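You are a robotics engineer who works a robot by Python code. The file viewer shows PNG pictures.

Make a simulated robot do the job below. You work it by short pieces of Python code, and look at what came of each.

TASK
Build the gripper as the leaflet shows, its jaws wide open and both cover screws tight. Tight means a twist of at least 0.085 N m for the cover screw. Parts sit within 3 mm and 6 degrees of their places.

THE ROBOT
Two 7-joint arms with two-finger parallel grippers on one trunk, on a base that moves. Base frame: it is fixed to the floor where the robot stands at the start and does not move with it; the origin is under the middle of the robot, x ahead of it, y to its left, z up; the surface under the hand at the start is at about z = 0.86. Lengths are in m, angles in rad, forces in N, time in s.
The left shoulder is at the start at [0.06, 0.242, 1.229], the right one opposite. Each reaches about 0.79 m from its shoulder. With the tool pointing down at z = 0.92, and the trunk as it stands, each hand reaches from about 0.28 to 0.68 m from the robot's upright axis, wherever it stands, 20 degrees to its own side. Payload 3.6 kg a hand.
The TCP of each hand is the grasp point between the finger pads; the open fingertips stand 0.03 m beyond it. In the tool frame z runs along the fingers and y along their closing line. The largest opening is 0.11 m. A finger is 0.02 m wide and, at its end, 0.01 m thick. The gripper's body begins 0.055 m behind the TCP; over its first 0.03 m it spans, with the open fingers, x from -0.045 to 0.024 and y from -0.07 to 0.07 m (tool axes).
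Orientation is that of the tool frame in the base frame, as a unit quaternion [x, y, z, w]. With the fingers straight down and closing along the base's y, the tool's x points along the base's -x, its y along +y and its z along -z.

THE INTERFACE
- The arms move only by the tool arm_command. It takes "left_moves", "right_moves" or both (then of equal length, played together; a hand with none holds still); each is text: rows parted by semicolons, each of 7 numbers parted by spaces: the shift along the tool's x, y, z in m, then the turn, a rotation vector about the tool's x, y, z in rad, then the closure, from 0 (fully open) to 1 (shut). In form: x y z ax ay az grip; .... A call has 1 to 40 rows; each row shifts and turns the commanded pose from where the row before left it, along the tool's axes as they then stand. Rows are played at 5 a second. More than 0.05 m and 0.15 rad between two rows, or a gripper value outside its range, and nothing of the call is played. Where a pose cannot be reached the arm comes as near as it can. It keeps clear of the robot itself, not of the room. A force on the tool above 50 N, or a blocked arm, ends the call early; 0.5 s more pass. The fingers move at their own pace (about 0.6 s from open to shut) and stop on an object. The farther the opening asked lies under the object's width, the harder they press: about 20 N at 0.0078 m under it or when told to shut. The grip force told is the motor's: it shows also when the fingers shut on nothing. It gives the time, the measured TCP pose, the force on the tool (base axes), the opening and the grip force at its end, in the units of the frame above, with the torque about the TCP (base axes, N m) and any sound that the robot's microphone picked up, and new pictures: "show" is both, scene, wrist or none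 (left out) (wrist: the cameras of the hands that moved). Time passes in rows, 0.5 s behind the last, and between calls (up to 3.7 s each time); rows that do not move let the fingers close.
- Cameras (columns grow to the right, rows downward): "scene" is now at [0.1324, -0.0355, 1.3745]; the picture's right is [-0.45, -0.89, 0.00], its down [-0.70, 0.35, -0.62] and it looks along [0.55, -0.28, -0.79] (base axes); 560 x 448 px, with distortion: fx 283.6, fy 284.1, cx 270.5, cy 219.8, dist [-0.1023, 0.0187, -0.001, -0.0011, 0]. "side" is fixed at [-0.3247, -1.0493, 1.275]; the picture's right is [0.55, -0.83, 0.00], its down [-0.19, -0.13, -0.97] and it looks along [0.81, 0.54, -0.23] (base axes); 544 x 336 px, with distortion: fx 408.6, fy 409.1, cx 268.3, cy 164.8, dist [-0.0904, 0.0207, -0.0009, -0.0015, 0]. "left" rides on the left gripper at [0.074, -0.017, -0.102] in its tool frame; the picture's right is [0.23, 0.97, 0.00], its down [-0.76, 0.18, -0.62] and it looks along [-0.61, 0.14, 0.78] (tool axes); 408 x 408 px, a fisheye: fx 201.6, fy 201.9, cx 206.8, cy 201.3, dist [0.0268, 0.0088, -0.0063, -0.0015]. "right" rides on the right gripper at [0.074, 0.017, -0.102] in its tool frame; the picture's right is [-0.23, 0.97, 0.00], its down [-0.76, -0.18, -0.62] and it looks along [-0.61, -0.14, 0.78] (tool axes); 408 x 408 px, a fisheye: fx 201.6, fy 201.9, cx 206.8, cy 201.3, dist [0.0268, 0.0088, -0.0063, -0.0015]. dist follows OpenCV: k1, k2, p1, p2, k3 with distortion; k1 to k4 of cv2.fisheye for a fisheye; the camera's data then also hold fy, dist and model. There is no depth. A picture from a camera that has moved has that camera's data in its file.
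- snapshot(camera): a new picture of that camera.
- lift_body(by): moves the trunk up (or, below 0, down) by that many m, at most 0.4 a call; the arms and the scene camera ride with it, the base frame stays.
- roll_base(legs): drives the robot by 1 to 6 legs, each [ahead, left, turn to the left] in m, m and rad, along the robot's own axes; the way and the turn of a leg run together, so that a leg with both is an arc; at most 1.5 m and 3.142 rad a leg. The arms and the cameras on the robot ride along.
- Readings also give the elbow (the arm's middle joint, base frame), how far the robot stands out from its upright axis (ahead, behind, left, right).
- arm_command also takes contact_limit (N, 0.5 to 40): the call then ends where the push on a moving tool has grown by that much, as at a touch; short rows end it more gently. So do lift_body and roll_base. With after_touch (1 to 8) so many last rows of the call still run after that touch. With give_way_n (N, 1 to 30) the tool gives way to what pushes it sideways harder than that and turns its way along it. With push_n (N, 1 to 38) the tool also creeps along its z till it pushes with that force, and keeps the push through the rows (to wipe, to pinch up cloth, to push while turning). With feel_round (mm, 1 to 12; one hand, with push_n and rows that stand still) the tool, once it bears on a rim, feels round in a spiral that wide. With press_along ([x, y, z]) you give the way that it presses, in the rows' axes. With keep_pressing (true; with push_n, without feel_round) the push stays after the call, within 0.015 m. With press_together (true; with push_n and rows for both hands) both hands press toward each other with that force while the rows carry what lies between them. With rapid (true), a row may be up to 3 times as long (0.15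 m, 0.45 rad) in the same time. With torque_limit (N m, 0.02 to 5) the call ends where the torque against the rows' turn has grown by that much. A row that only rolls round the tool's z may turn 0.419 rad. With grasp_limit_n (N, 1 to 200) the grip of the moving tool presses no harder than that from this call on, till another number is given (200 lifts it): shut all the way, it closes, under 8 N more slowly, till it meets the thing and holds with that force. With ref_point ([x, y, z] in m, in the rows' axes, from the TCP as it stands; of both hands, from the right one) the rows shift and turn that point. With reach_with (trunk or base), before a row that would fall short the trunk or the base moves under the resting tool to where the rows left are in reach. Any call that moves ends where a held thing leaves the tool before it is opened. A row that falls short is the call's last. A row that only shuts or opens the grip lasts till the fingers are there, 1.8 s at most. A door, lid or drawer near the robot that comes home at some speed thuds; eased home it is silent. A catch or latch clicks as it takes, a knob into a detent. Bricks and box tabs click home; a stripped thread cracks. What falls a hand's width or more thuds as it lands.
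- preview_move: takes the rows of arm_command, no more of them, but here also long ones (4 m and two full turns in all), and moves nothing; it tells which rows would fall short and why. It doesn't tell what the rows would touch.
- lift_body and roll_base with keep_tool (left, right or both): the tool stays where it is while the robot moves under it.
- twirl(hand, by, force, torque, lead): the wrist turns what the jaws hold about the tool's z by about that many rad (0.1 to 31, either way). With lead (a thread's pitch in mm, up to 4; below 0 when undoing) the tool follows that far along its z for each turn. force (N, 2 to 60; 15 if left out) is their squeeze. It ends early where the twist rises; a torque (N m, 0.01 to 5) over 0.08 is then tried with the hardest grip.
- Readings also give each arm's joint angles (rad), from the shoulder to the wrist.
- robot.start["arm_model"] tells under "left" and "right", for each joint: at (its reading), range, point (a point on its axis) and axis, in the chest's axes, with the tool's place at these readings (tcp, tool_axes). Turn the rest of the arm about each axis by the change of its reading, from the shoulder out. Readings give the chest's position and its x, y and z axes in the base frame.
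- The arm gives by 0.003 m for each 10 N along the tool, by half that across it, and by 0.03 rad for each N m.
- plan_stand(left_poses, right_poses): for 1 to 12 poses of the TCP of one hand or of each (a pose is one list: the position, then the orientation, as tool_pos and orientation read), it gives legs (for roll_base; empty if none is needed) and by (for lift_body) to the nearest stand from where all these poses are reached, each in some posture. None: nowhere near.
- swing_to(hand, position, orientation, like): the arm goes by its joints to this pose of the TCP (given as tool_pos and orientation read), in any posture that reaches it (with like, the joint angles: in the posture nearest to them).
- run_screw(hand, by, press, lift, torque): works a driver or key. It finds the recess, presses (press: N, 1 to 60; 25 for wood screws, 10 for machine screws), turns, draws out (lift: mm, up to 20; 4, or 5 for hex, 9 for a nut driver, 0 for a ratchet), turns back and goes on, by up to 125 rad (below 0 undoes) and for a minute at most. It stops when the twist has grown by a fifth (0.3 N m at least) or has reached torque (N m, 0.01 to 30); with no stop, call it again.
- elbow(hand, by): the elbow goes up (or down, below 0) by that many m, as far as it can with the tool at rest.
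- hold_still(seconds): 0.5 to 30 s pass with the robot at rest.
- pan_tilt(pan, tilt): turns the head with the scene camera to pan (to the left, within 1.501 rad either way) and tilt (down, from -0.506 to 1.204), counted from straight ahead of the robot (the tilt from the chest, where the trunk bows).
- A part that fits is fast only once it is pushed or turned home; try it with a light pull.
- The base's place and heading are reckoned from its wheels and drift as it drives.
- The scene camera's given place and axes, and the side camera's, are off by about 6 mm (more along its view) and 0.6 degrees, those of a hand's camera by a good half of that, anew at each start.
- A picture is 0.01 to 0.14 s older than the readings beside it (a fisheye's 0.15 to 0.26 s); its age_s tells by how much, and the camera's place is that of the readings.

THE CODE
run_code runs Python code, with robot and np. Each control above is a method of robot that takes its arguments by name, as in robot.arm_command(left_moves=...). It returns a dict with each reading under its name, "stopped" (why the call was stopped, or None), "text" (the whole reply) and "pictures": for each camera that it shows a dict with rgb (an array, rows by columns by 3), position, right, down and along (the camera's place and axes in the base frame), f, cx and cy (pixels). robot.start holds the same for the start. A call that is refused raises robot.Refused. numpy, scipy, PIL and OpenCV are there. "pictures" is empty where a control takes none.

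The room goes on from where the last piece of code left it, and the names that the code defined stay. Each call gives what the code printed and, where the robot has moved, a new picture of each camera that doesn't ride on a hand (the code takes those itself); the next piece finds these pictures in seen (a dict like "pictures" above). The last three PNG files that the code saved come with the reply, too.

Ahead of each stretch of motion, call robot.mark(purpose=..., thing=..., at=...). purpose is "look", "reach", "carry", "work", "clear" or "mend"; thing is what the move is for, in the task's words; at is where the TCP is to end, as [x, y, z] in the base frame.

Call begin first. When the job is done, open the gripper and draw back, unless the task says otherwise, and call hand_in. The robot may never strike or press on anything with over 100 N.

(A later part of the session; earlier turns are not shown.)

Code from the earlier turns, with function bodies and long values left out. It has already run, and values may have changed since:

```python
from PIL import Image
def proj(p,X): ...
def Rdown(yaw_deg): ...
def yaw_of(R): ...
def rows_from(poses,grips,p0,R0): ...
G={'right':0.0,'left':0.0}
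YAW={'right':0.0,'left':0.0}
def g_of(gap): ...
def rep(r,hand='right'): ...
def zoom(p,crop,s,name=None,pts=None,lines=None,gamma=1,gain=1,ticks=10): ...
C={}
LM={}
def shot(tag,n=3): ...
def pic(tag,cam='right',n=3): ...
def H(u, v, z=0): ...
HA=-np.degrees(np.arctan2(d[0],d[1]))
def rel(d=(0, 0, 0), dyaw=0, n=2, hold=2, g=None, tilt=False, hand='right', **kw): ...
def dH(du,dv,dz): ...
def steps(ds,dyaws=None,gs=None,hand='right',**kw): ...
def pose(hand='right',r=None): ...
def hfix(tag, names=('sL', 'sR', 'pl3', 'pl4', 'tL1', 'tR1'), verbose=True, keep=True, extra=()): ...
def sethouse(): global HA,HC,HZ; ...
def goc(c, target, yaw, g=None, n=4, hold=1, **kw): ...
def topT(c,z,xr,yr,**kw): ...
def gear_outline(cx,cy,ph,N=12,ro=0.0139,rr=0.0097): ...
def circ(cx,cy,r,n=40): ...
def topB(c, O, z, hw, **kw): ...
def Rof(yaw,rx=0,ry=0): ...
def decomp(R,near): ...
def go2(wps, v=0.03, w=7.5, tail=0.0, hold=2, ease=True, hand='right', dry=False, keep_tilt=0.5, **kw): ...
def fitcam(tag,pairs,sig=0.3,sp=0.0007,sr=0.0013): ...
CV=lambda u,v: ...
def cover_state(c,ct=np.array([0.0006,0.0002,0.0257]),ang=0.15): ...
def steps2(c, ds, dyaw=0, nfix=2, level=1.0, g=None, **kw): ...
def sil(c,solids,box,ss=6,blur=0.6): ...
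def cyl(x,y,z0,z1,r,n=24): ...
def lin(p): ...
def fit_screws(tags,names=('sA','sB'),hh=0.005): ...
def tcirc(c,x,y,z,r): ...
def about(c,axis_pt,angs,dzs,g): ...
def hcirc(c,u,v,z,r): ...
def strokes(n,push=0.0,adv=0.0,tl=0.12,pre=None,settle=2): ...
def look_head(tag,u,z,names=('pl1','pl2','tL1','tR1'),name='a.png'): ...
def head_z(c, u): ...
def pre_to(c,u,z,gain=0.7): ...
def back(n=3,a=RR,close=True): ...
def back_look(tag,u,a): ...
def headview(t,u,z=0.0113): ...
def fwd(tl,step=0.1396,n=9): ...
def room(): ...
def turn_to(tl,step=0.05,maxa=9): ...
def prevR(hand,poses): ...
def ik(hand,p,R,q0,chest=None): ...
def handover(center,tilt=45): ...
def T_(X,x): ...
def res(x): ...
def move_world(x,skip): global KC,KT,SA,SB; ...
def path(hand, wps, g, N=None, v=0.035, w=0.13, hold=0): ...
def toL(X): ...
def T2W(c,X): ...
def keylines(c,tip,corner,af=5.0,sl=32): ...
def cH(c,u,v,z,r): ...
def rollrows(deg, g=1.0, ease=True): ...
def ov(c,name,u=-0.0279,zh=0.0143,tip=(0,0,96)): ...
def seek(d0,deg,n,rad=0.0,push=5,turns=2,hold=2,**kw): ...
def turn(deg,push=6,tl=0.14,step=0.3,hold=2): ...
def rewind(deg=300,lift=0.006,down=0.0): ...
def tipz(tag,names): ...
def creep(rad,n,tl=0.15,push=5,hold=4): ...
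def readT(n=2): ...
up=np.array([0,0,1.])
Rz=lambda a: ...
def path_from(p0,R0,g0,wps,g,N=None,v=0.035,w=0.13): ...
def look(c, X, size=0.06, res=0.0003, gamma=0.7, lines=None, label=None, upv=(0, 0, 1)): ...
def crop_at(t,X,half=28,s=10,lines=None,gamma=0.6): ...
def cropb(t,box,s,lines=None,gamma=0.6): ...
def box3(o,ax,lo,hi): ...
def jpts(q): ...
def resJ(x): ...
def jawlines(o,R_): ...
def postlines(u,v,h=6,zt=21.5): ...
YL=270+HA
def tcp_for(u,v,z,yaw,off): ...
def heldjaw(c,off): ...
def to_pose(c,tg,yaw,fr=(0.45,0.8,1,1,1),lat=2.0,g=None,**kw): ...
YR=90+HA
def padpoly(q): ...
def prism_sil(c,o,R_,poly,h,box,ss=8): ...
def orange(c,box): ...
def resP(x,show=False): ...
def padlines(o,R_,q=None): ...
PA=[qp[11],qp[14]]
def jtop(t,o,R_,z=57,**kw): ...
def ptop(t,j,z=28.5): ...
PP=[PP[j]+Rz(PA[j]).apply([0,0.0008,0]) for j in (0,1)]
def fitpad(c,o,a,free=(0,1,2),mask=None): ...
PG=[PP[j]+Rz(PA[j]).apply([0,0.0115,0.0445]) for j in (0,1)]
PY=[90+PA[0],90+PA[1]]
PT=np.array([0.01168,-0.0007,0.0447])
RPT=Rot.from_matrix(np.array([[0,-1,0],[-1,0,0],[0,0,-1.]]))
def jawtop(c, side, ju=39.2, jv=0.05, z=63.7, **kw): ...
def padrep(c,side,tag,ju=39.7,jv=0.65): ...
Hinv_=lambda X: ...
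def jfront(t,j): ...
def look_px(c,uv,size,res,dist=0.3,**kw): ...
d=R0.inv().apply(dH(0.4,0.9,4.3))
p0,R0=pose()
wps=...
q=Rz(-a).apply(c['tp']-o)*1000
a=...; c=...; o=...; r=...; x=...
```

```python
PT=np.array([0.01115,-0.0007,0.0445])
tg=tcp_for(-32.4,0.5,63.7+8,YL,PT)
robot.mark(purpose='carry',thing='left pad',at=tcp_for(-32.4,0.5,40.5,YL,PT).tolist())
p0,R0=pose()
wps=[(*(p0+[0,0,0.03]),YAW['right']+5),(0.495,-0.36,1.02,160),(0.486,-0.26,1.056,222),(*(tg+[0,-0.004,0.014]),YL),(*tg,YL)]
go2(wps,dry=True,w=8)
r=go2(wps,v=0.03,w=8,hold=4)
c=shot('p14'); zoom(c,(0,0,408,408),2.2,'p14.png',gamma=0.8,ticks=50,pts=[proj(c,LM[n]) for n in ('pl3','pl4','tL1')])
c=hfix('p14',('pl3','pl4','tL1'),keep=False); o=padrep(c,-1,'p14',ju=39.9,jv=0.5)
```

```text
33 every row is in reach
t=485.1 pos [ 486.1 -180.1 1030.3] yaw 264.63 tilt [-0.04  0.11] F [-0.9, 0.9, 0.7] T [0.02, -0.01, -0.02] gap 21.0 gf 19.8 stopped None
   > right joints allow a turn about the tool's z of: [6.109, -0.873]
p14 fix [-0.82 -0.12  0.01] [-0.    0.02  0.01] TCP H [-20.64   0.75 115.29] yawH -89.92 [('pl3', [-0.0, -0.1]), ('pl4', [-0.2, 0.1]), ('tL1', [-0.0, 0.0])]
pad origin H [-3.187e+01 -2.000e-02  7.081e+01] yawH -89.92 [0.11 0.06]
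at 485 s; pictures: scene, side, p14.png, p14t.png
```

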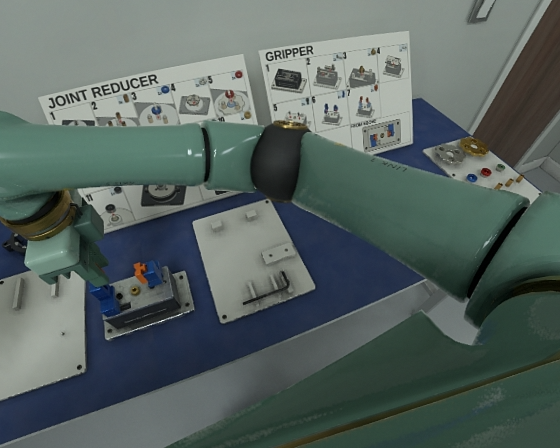

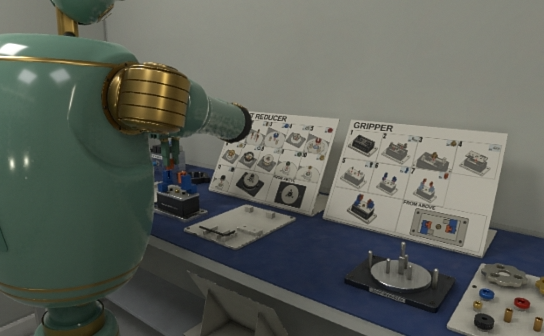

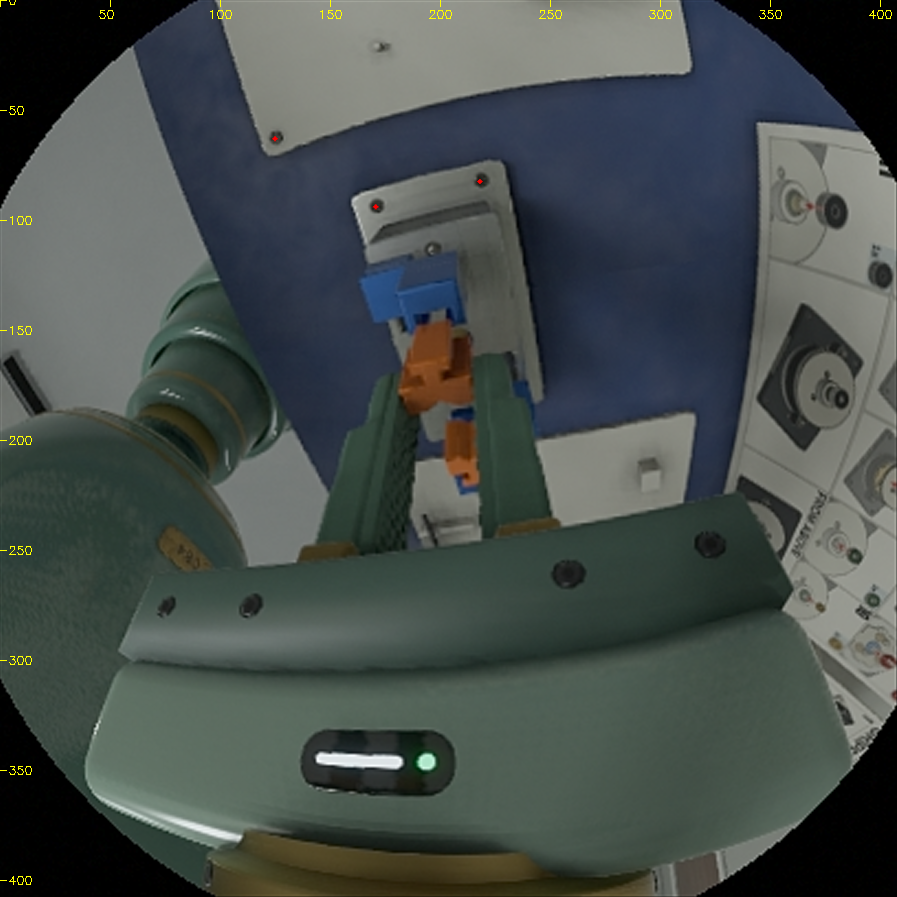

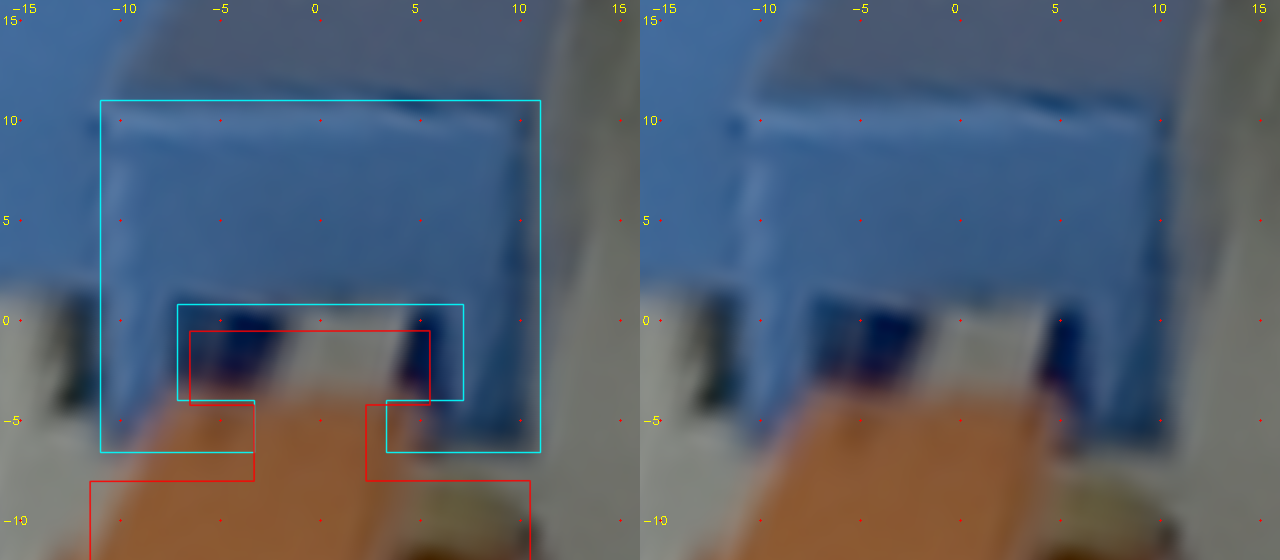

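```python
r=steps([dH(-0.3,0.1,-2),dH(-0.25,0.05,-1.8),dH(0,0,-0.9),dH(0,0,0),dH(0,0,0)])
shot('p15'); c=hfix('p15',('pl3','pl4','tL1'),keep=False); o=padrep(c,-1,'p15',ju=39.9,jv=0.2)
```

```text
t=486.2 pos [ 486.4 -178.7 1025.3] yaw 264.64 tilt [-0.06  0.07] F [-0.1, -0.6, -0.1] T [-0.01, 0.0, 0.02] gap 21.0 gf 20.4 stopped None
   > right joints allow a turn about the tool's z of: [6.109, -0.873]
   moved [ 0.32  1.38 -5.04] asked [ 0.2   0.53 -4.7 ] H [-22.25   1.74 110.24] yawH -89.92
p15 fix [-1.39  0.09 -0.14] [-0.    0.02  0.  ] TCP H [-22.21   0.35 110.09] yawH -89.91 [('pl3', [-0.1, -0.1]), ('pl4', [-0.4, 0.1]), ('tL1', [0.2, 0.0])]
pad origin H [-33.41  -0.44  65.6 ] yawH -89.91 [0.07 0.09]
at 486 s; pictures: scene, side, p15t.png
```

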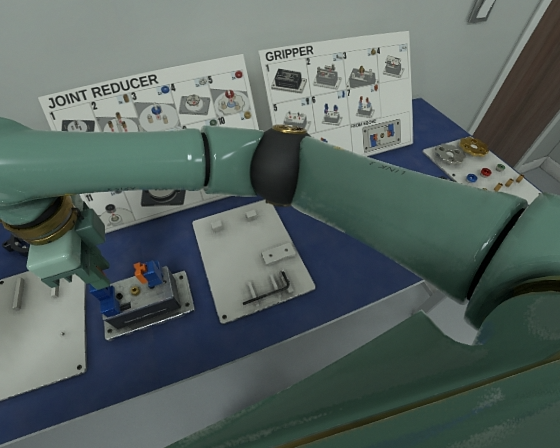

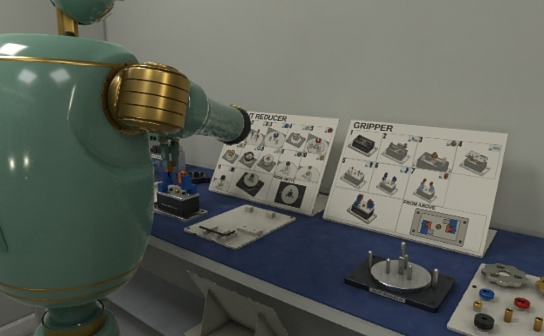

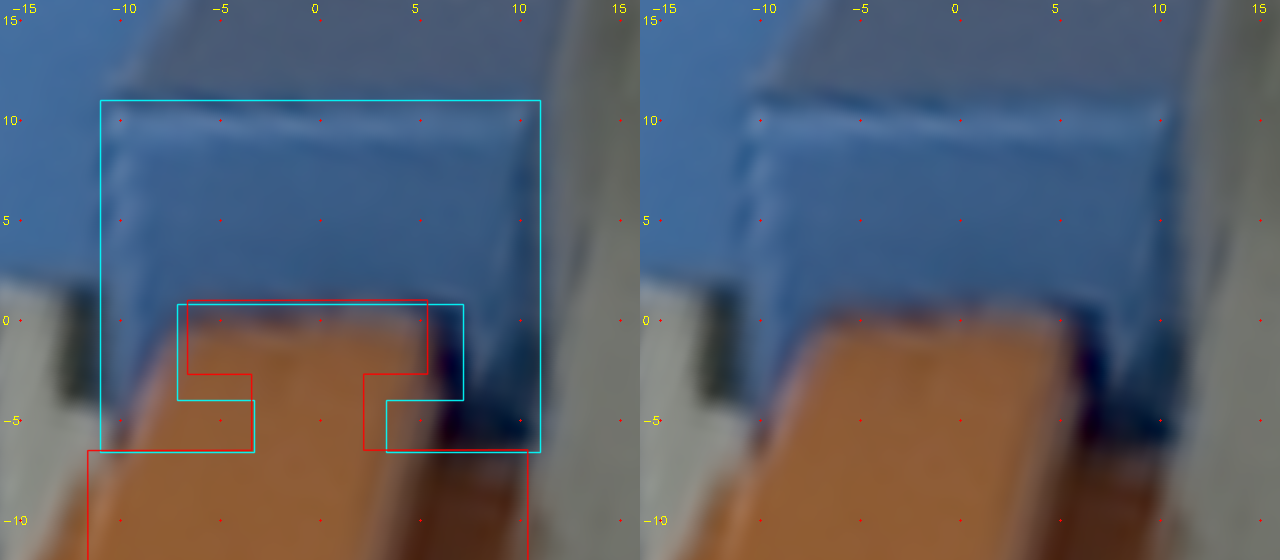

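```python
r=steps([dH(0.6,0.5,-0.2),dH(0,0,-0.4)]+[dH(0,0,-0.8)]*5+[dH(0,0,-1.5)]*2+[dH(0,0,-2.5)]*6+[dH(0,0,-1.2)]*8,contact_limit=5)
shot('p16'); c=hfix('p16',('pl3','pl4','tL1'),keep=False); o=padrep(c,-1,'p16',ju=39.9,jv=0.2)
Image.fromarray(np.hstack([cropb('p16',(170,125,230,200),10),cropb('p7',(170,125,230,200),10)])).save('p16z.png')
```

```text
t=488.6 pos [ 486.5 -178.7 1023.7] yaw 264.63 tilt [-0.03  0.03] F [-1.0, 0.0, 2.6] T [-0.01, -0.01, 0.01] gap 21.0 gf 20.4 stopped stopped in row 9 (right hand): the force on the tool changed by as much as was asked; the commanded pose now lies on the row's line, as far along as the tool got
   > right joints allow a turn about the tool's z of: [6.109, -0.873]
   > stopped in row 9 (right hand): the force on the tool changed by as much as was asked; the commanded pose now lies on the row's line, as far along as the tool got
   moved [ 0.08 -0.07 -1.61] asked [  0.44  -0.64 -32.2 ] H [-22.19   1.83 108.62] yawH -89.93
p16 fix [-0.36 -0.14 -0.33] [-0.01  0.01  0.  ] TCP H [-22.02   1.48 108.29] yawH -89.93 [('pl3', [0.0, -0.2]), ('pl4', [-0.4, 0.2]), ('tL1', [0.3, 0.1])]
pad origin H [-33.18   0.74  63.79] yawH -89.93 [0.02 0.04]
at 489 s; pictures: scene, side, p16t.png, p16z.png
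```

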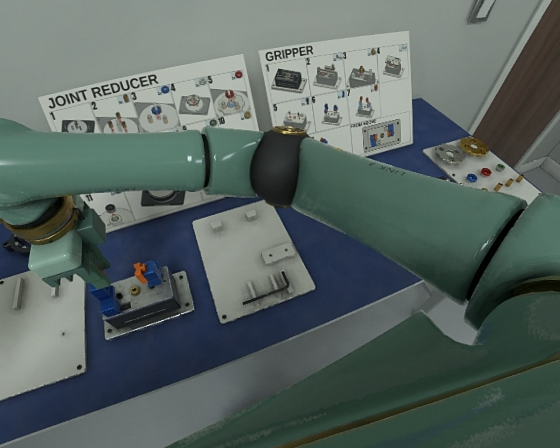

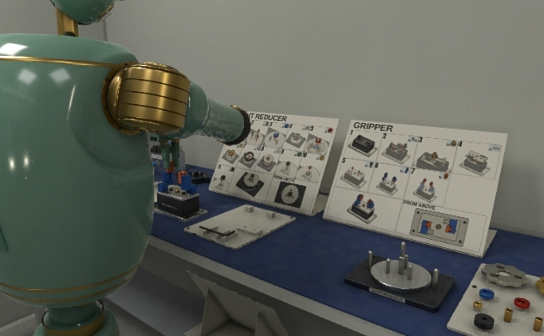

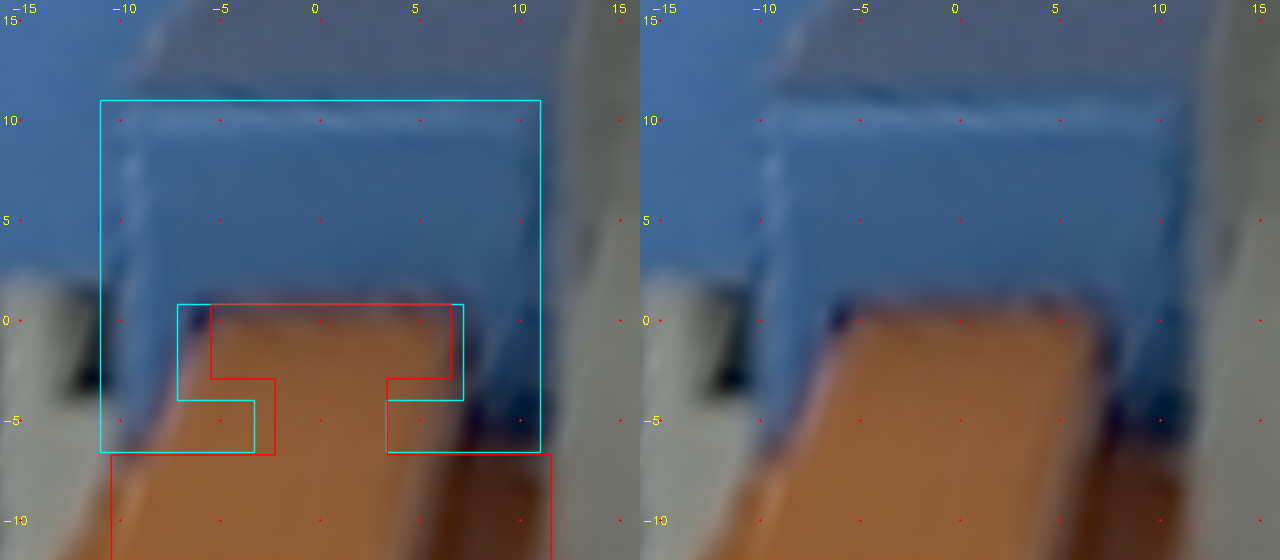

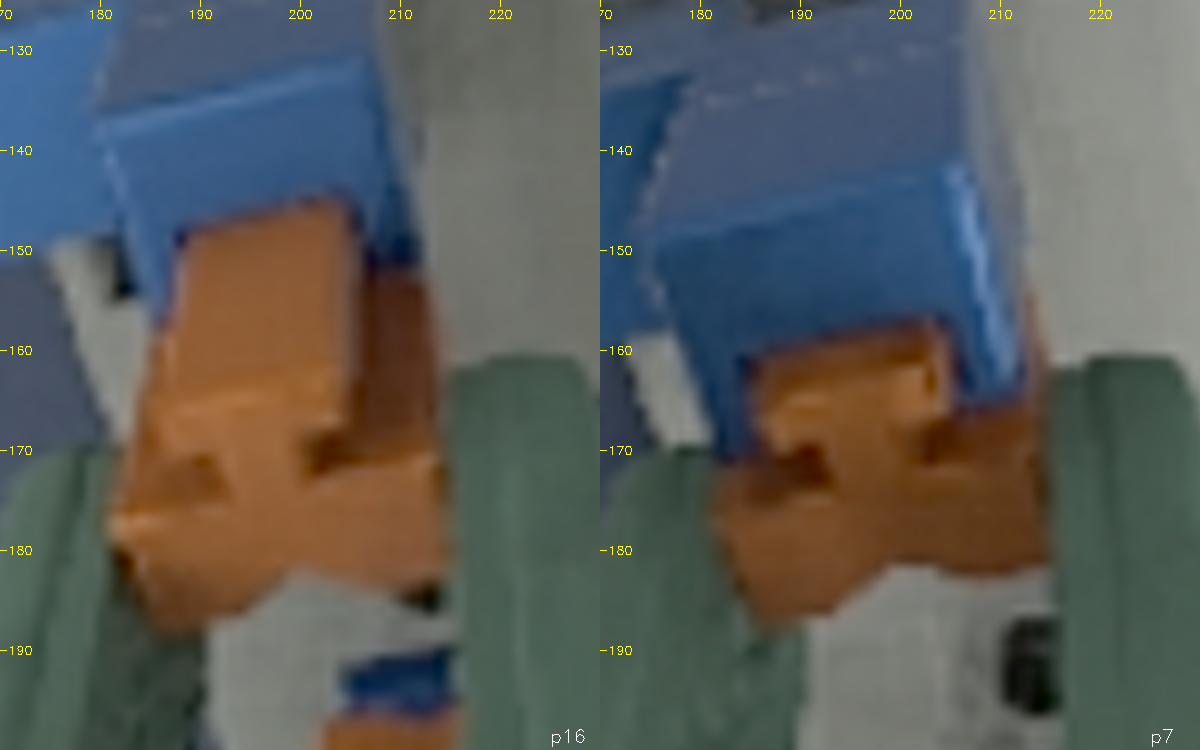

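```python
r=steps([dH(0.4,-0.1,1.0),dH(0.5,-0.1,0.2),dH(0,0,-0.4)]+[dH(0,0,-0.8)]*4+[dH(0,0,-1.5)]*2+[dH(0,0,-2.5)]*6+[dH(0,0,-1.2)]*8,contact_limit=6)
shot('p17'); c=hfix('p17',('pl3','pl4','tL1'),keep=False); o=padrep(c,-1,'p17',ju=39.9,jv=0.2)
Image.fromarray(np.hstack([cropb('p17',(170,125,230,200),10),cropb('p7',(170,125,230,200),10)])).save('p17z.png')
```

```text
t=492.8 pos [ 487.1 -177.8 1000.4] yaw 264.67 tilt [0.   0.07] F [-0.8, -1.0, 1.7] T [-0.01, 0.03, 0.02] gap 21.0 gf 20.1 stopped stopped in row 19 (right hand): the force on the tool changed by as much as was asked; the commanded pose now lies on the row's line, as far along as the tool got
   > right joints allow a turn about the tool's z of: [6.109, -0.873]
   > stopped in row 19 (right hand): the force on the tool changed by as much as was asked; the commanded pose now lies on the row's line, as far along as the tool got
   moved [  0.61   0.96 -23.27] asked [ -0.28  -0.88 -30.  ] H [-23.2    2.34  85.36] yawH -89.90
p17 fix [-1.32 -1.1  -0.12] [-0.02  0.02  0.  ] TCP H [-21.98   1.13  85.24] yawH -89.89 [('pl3', [-0.1, -0.1]), ('pl4', [-0.2, 0.4]), ('tL1', [0.2, 0.1])]
pad origin H [-33.17   0.4   40.75] yawH -89.89 [0.05 0.01]
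at 493 s; pictures: scene, side, p17t.png, p17z.png
```

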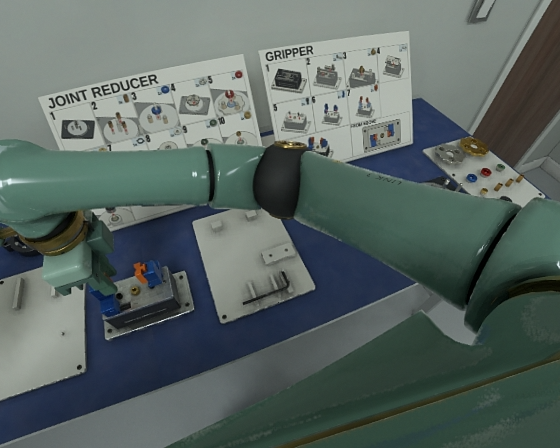

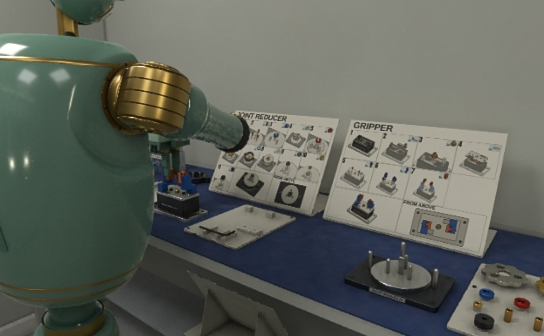

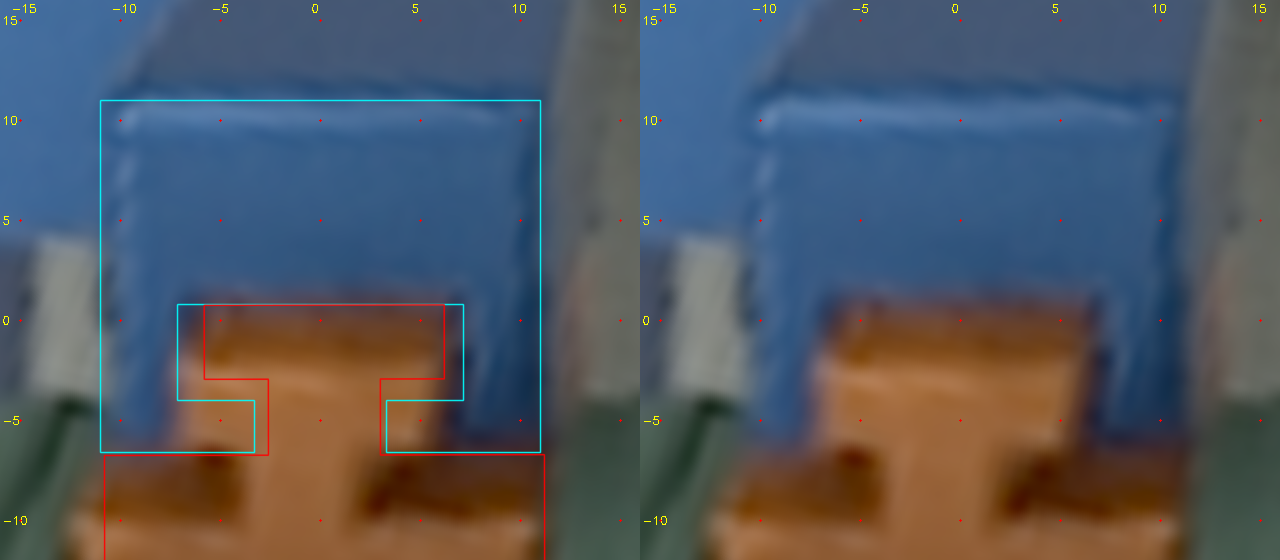

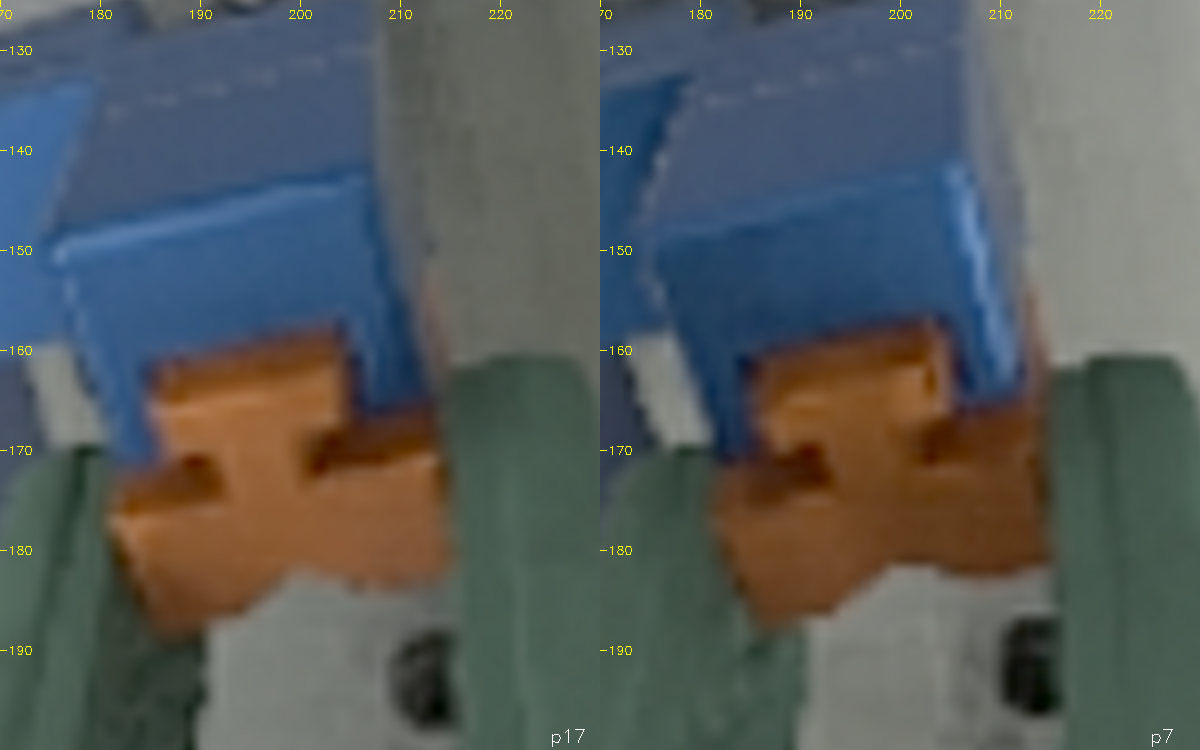

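```python
p0,R0=pose()
robot.mark(purpose='clear',thing='left pad',at=(p0+[0,0,0.09]).tolist())
r=robot.arm_command(right_moves='0 0 0 0 0 0 %.4f'%g_of(0.036)); G['right']=g_of(0.036); rep(r)
p0,R0=pose()
wps=[(*(p0+[0,0,0.03]),YL,g_of(0.04)),(*(p0+[-0.004,-0.045,0.085]),YL,g_of(0.10))]
r=go2(wps,v=0.028,hold=3)
c=shot('f1'); zoom(c,(0,0,408,408),2.2,'f1.png',gamma=0.8,ticks=50,pts=[proj(c,LM[n]) for n in ('pl1','pl2','pl3','pl4','tL1','tR1')])
```

```text
t=493.1 pos [ 485.5 -179.2  999.9] yaw 264.64 tilt [-0.07  0.11] F [-0.3, -0.4, 1.3] T [-0.02, -0.02, 0.02] gap 36.1 gf 0.1 stopped None
   > right joints allow a turn about the tool's z of: [6.109, -0.873]
t=495.0 pos [ 482.3 -223.1 1086.7] yaw 264.55 tilt [-0.02 -0.06] F [1.2, 0.4, 0.5] T [-0.01, -0.04, 0.02] gap 100.5 gf 0.1 stopped None
   > right joints allow a turn about the tool's z of: [6.109, -1.047]
at 495 s; pictures: scene, side, f1.png
```

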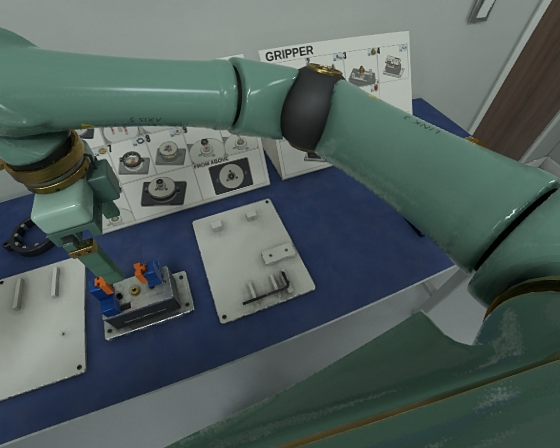

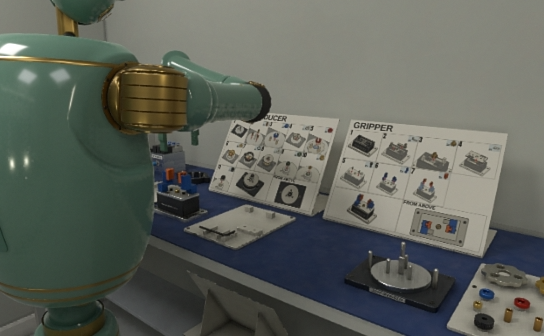

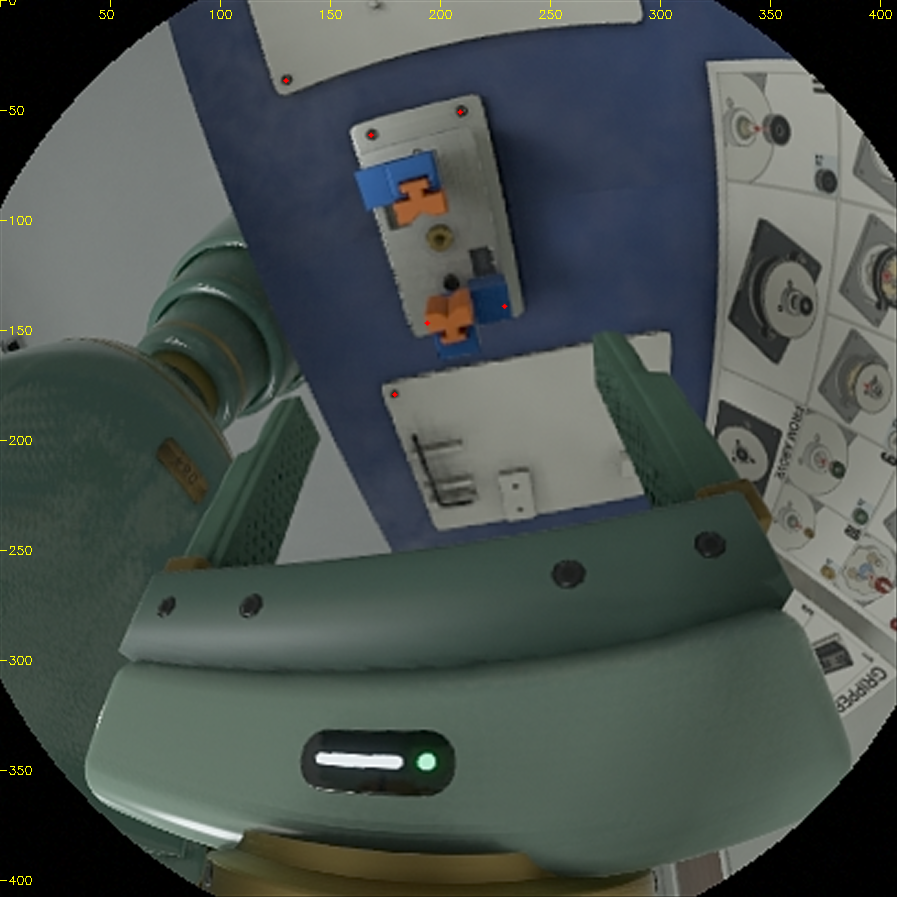

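```python
c=hfix('f1',('pl3','pl4','tL1','tR1'),keep=False)
L=[]
for side,ju in ((-1,39.9),(1,39.3)):
    Rj=Rz(HA+(0 if side<0 else 180)); o=H(side*ju/1000,side*0.0208+0.0002,0.0068)
    jl=jawlines(o,Rj); L+=[(jl[7],(0,255,0)),(jl[13],(0,255,0))]
    Rp=Rz(HA+(180 if side<0 else 0)); L+=padlines(H(side*(ju-7.25)/1000,0.0003,0.0405),Rp)[:1]
a=cropb('f1',(150,50,250,175),7,lines=L); b=cropb('f1',(150,50,250,175),7)
Image.fromarray(np.hstack([a,b])).save('f1z.png')
s=pic('sf','scene',n=4); a=zoom(s,(85,245,205,345),6,None,gamma=0.8,ticks=0)
sd=pic('sdf','side',n=4); b=zoom(sd,(145,160,215,230),600/70+1e-6,None,gamma=0.8,ticks=0)
Image.fromarray(np.hstack([a,b[:600]])).save('f2.png')
```

```text
f1 fix [-0.49 -0.21  0.07] [-0.01  0.02  0.03] TCP H [ 22.63   1.42 171.71] yawH -89.98 [('pl3', [-0.2, -0.1]), ('pl4', [-0.3, 0.2]), ('tL1', [0.0, 0.0]), ('tR1', [0.3, 0.1])]
at 495 s; pictures: f1z.png, f2.png
```

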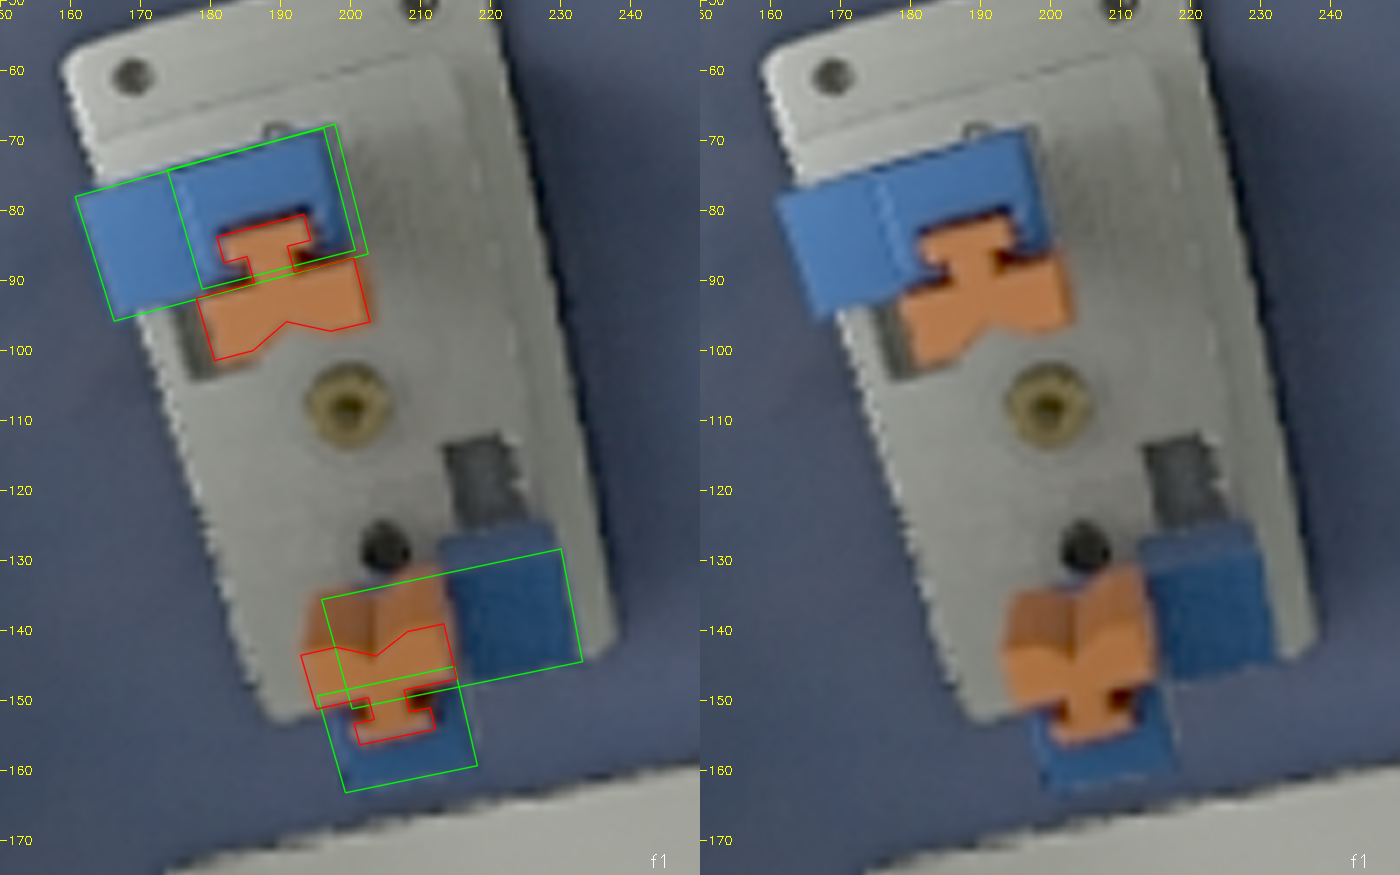

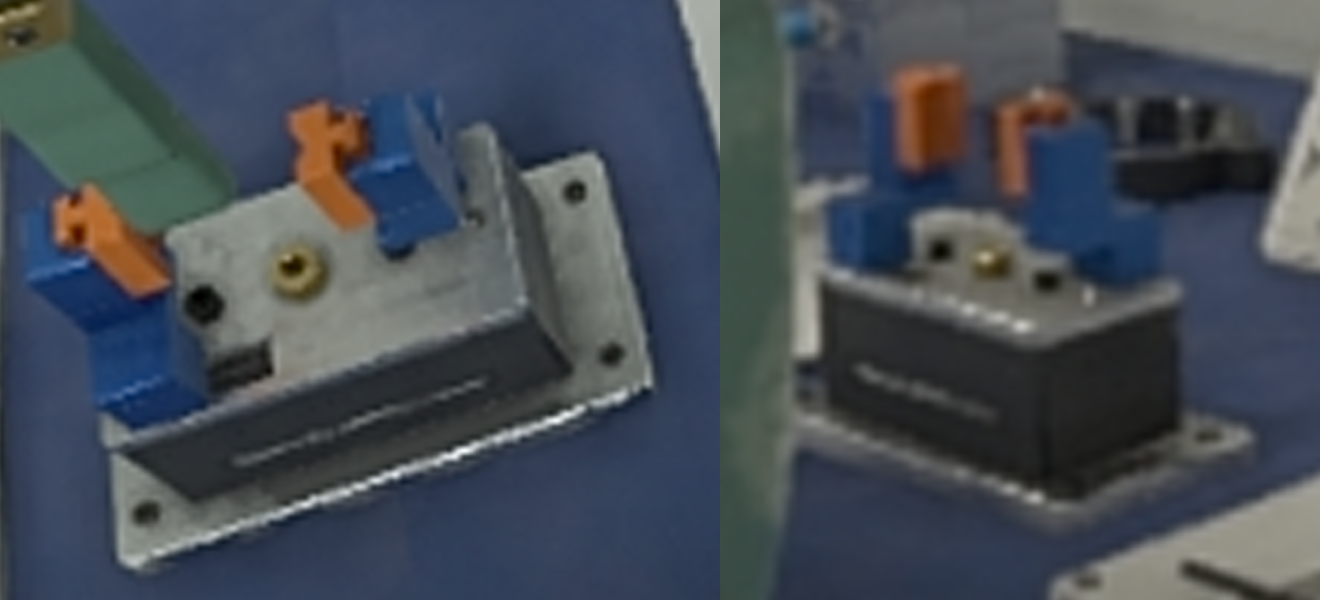

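```python
tgt=np.array([0.42,-0.43,1.11])
robot.mark(purpose='clear',thing='gripper',at=tgt.tolist())
p0,R0=pose()
psR,gR=path_from(p0,R0,G['right'],[(tgt,Rdown(235))],[0.0],v=0.032,w=0.11); N=len(psR)
tR=rows_from(psR,gR,p0,R0); tL='; '.join('0 0 0 0 0 0 %.4f'%g for g in np.linspace(G['left'],0,N+1)[1:])
print(robot.preview_move(left_moves=tL,right_moves=tR)['text'])
r=robot.arm_command(left_moves=tL,right_moves=tR); G['right']=G['left']=0.0; YAW['right']=235; rep(r); rep(r,'left')
s=pic('sf2','scene',n=4); zoom(s,(70,180,330,350),4,'f3.png',gamma=0.8,ticks=0)
```

```text
every row is in reach
t=497.5 pos [ 422.  -429.4 1108.8] yaw 235.12 tilt [-0.16 -0.05] F [0.2, -0.4, 0.5] T [0.01, 0.01, -0.02] gap 109.5 gf 0.0 stopped None
   > left joints allow a turn about the tool's z of: [2.793, -3.142]
   > right joints allow a turn about the tool's z of: [5.76, -1.571]
t=497.5 pos [ 416.6   81.8 1037.9] yaw -94.94 tilt [0.17 0.15] F [0.5, -0.8, 0.8] T [0.02, 0.01, 0.01] gap 110.0 gf 0.0 stopped None
   > left joints allow a turn about the tool's z of: [2.793, -3.142]
   > right joints allow a turn about the tool's z of: [5.76, -1.571]
at 497 s; pictures: scene, side, f3.png
```

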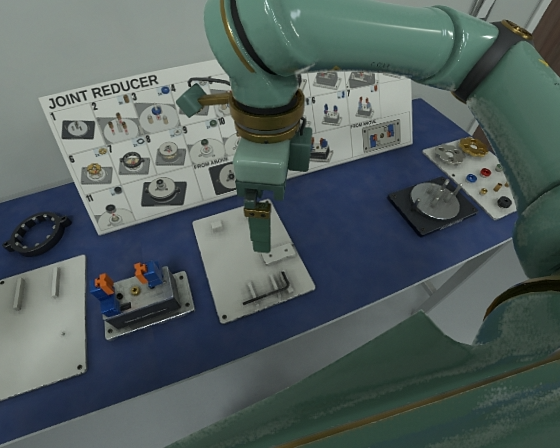

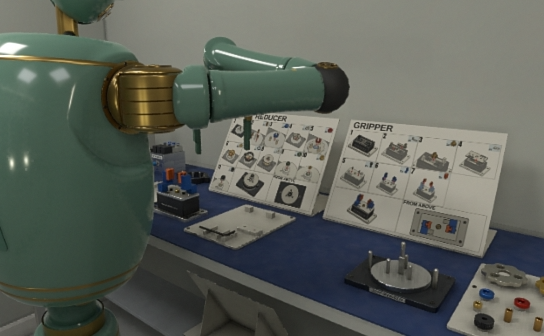

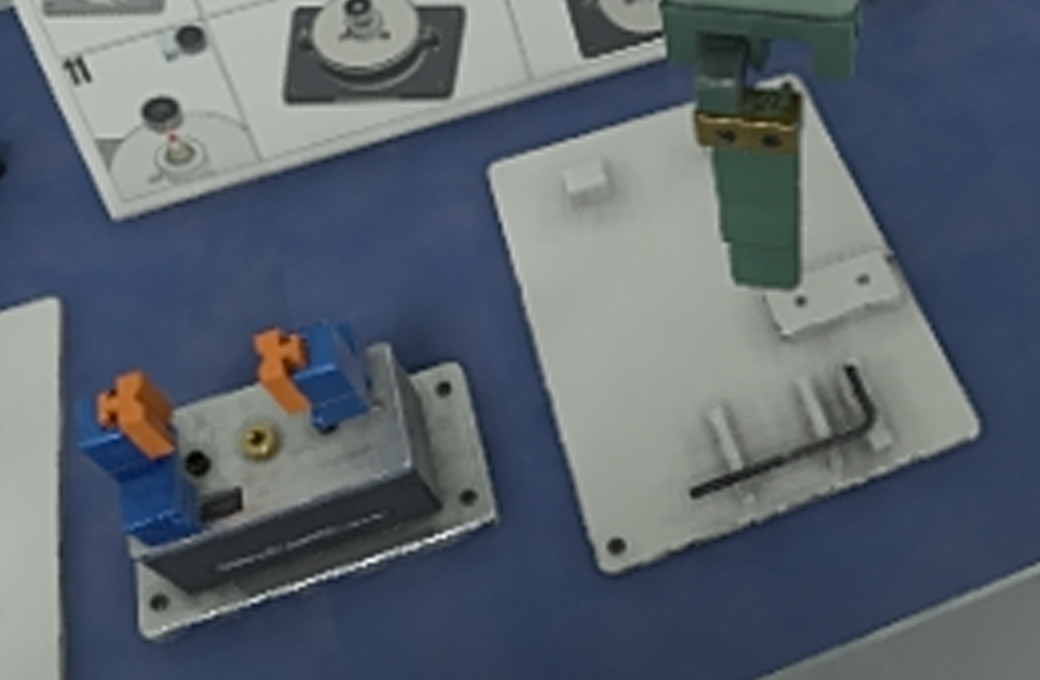

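Request:
hand_in()

```text
Handed in.
```

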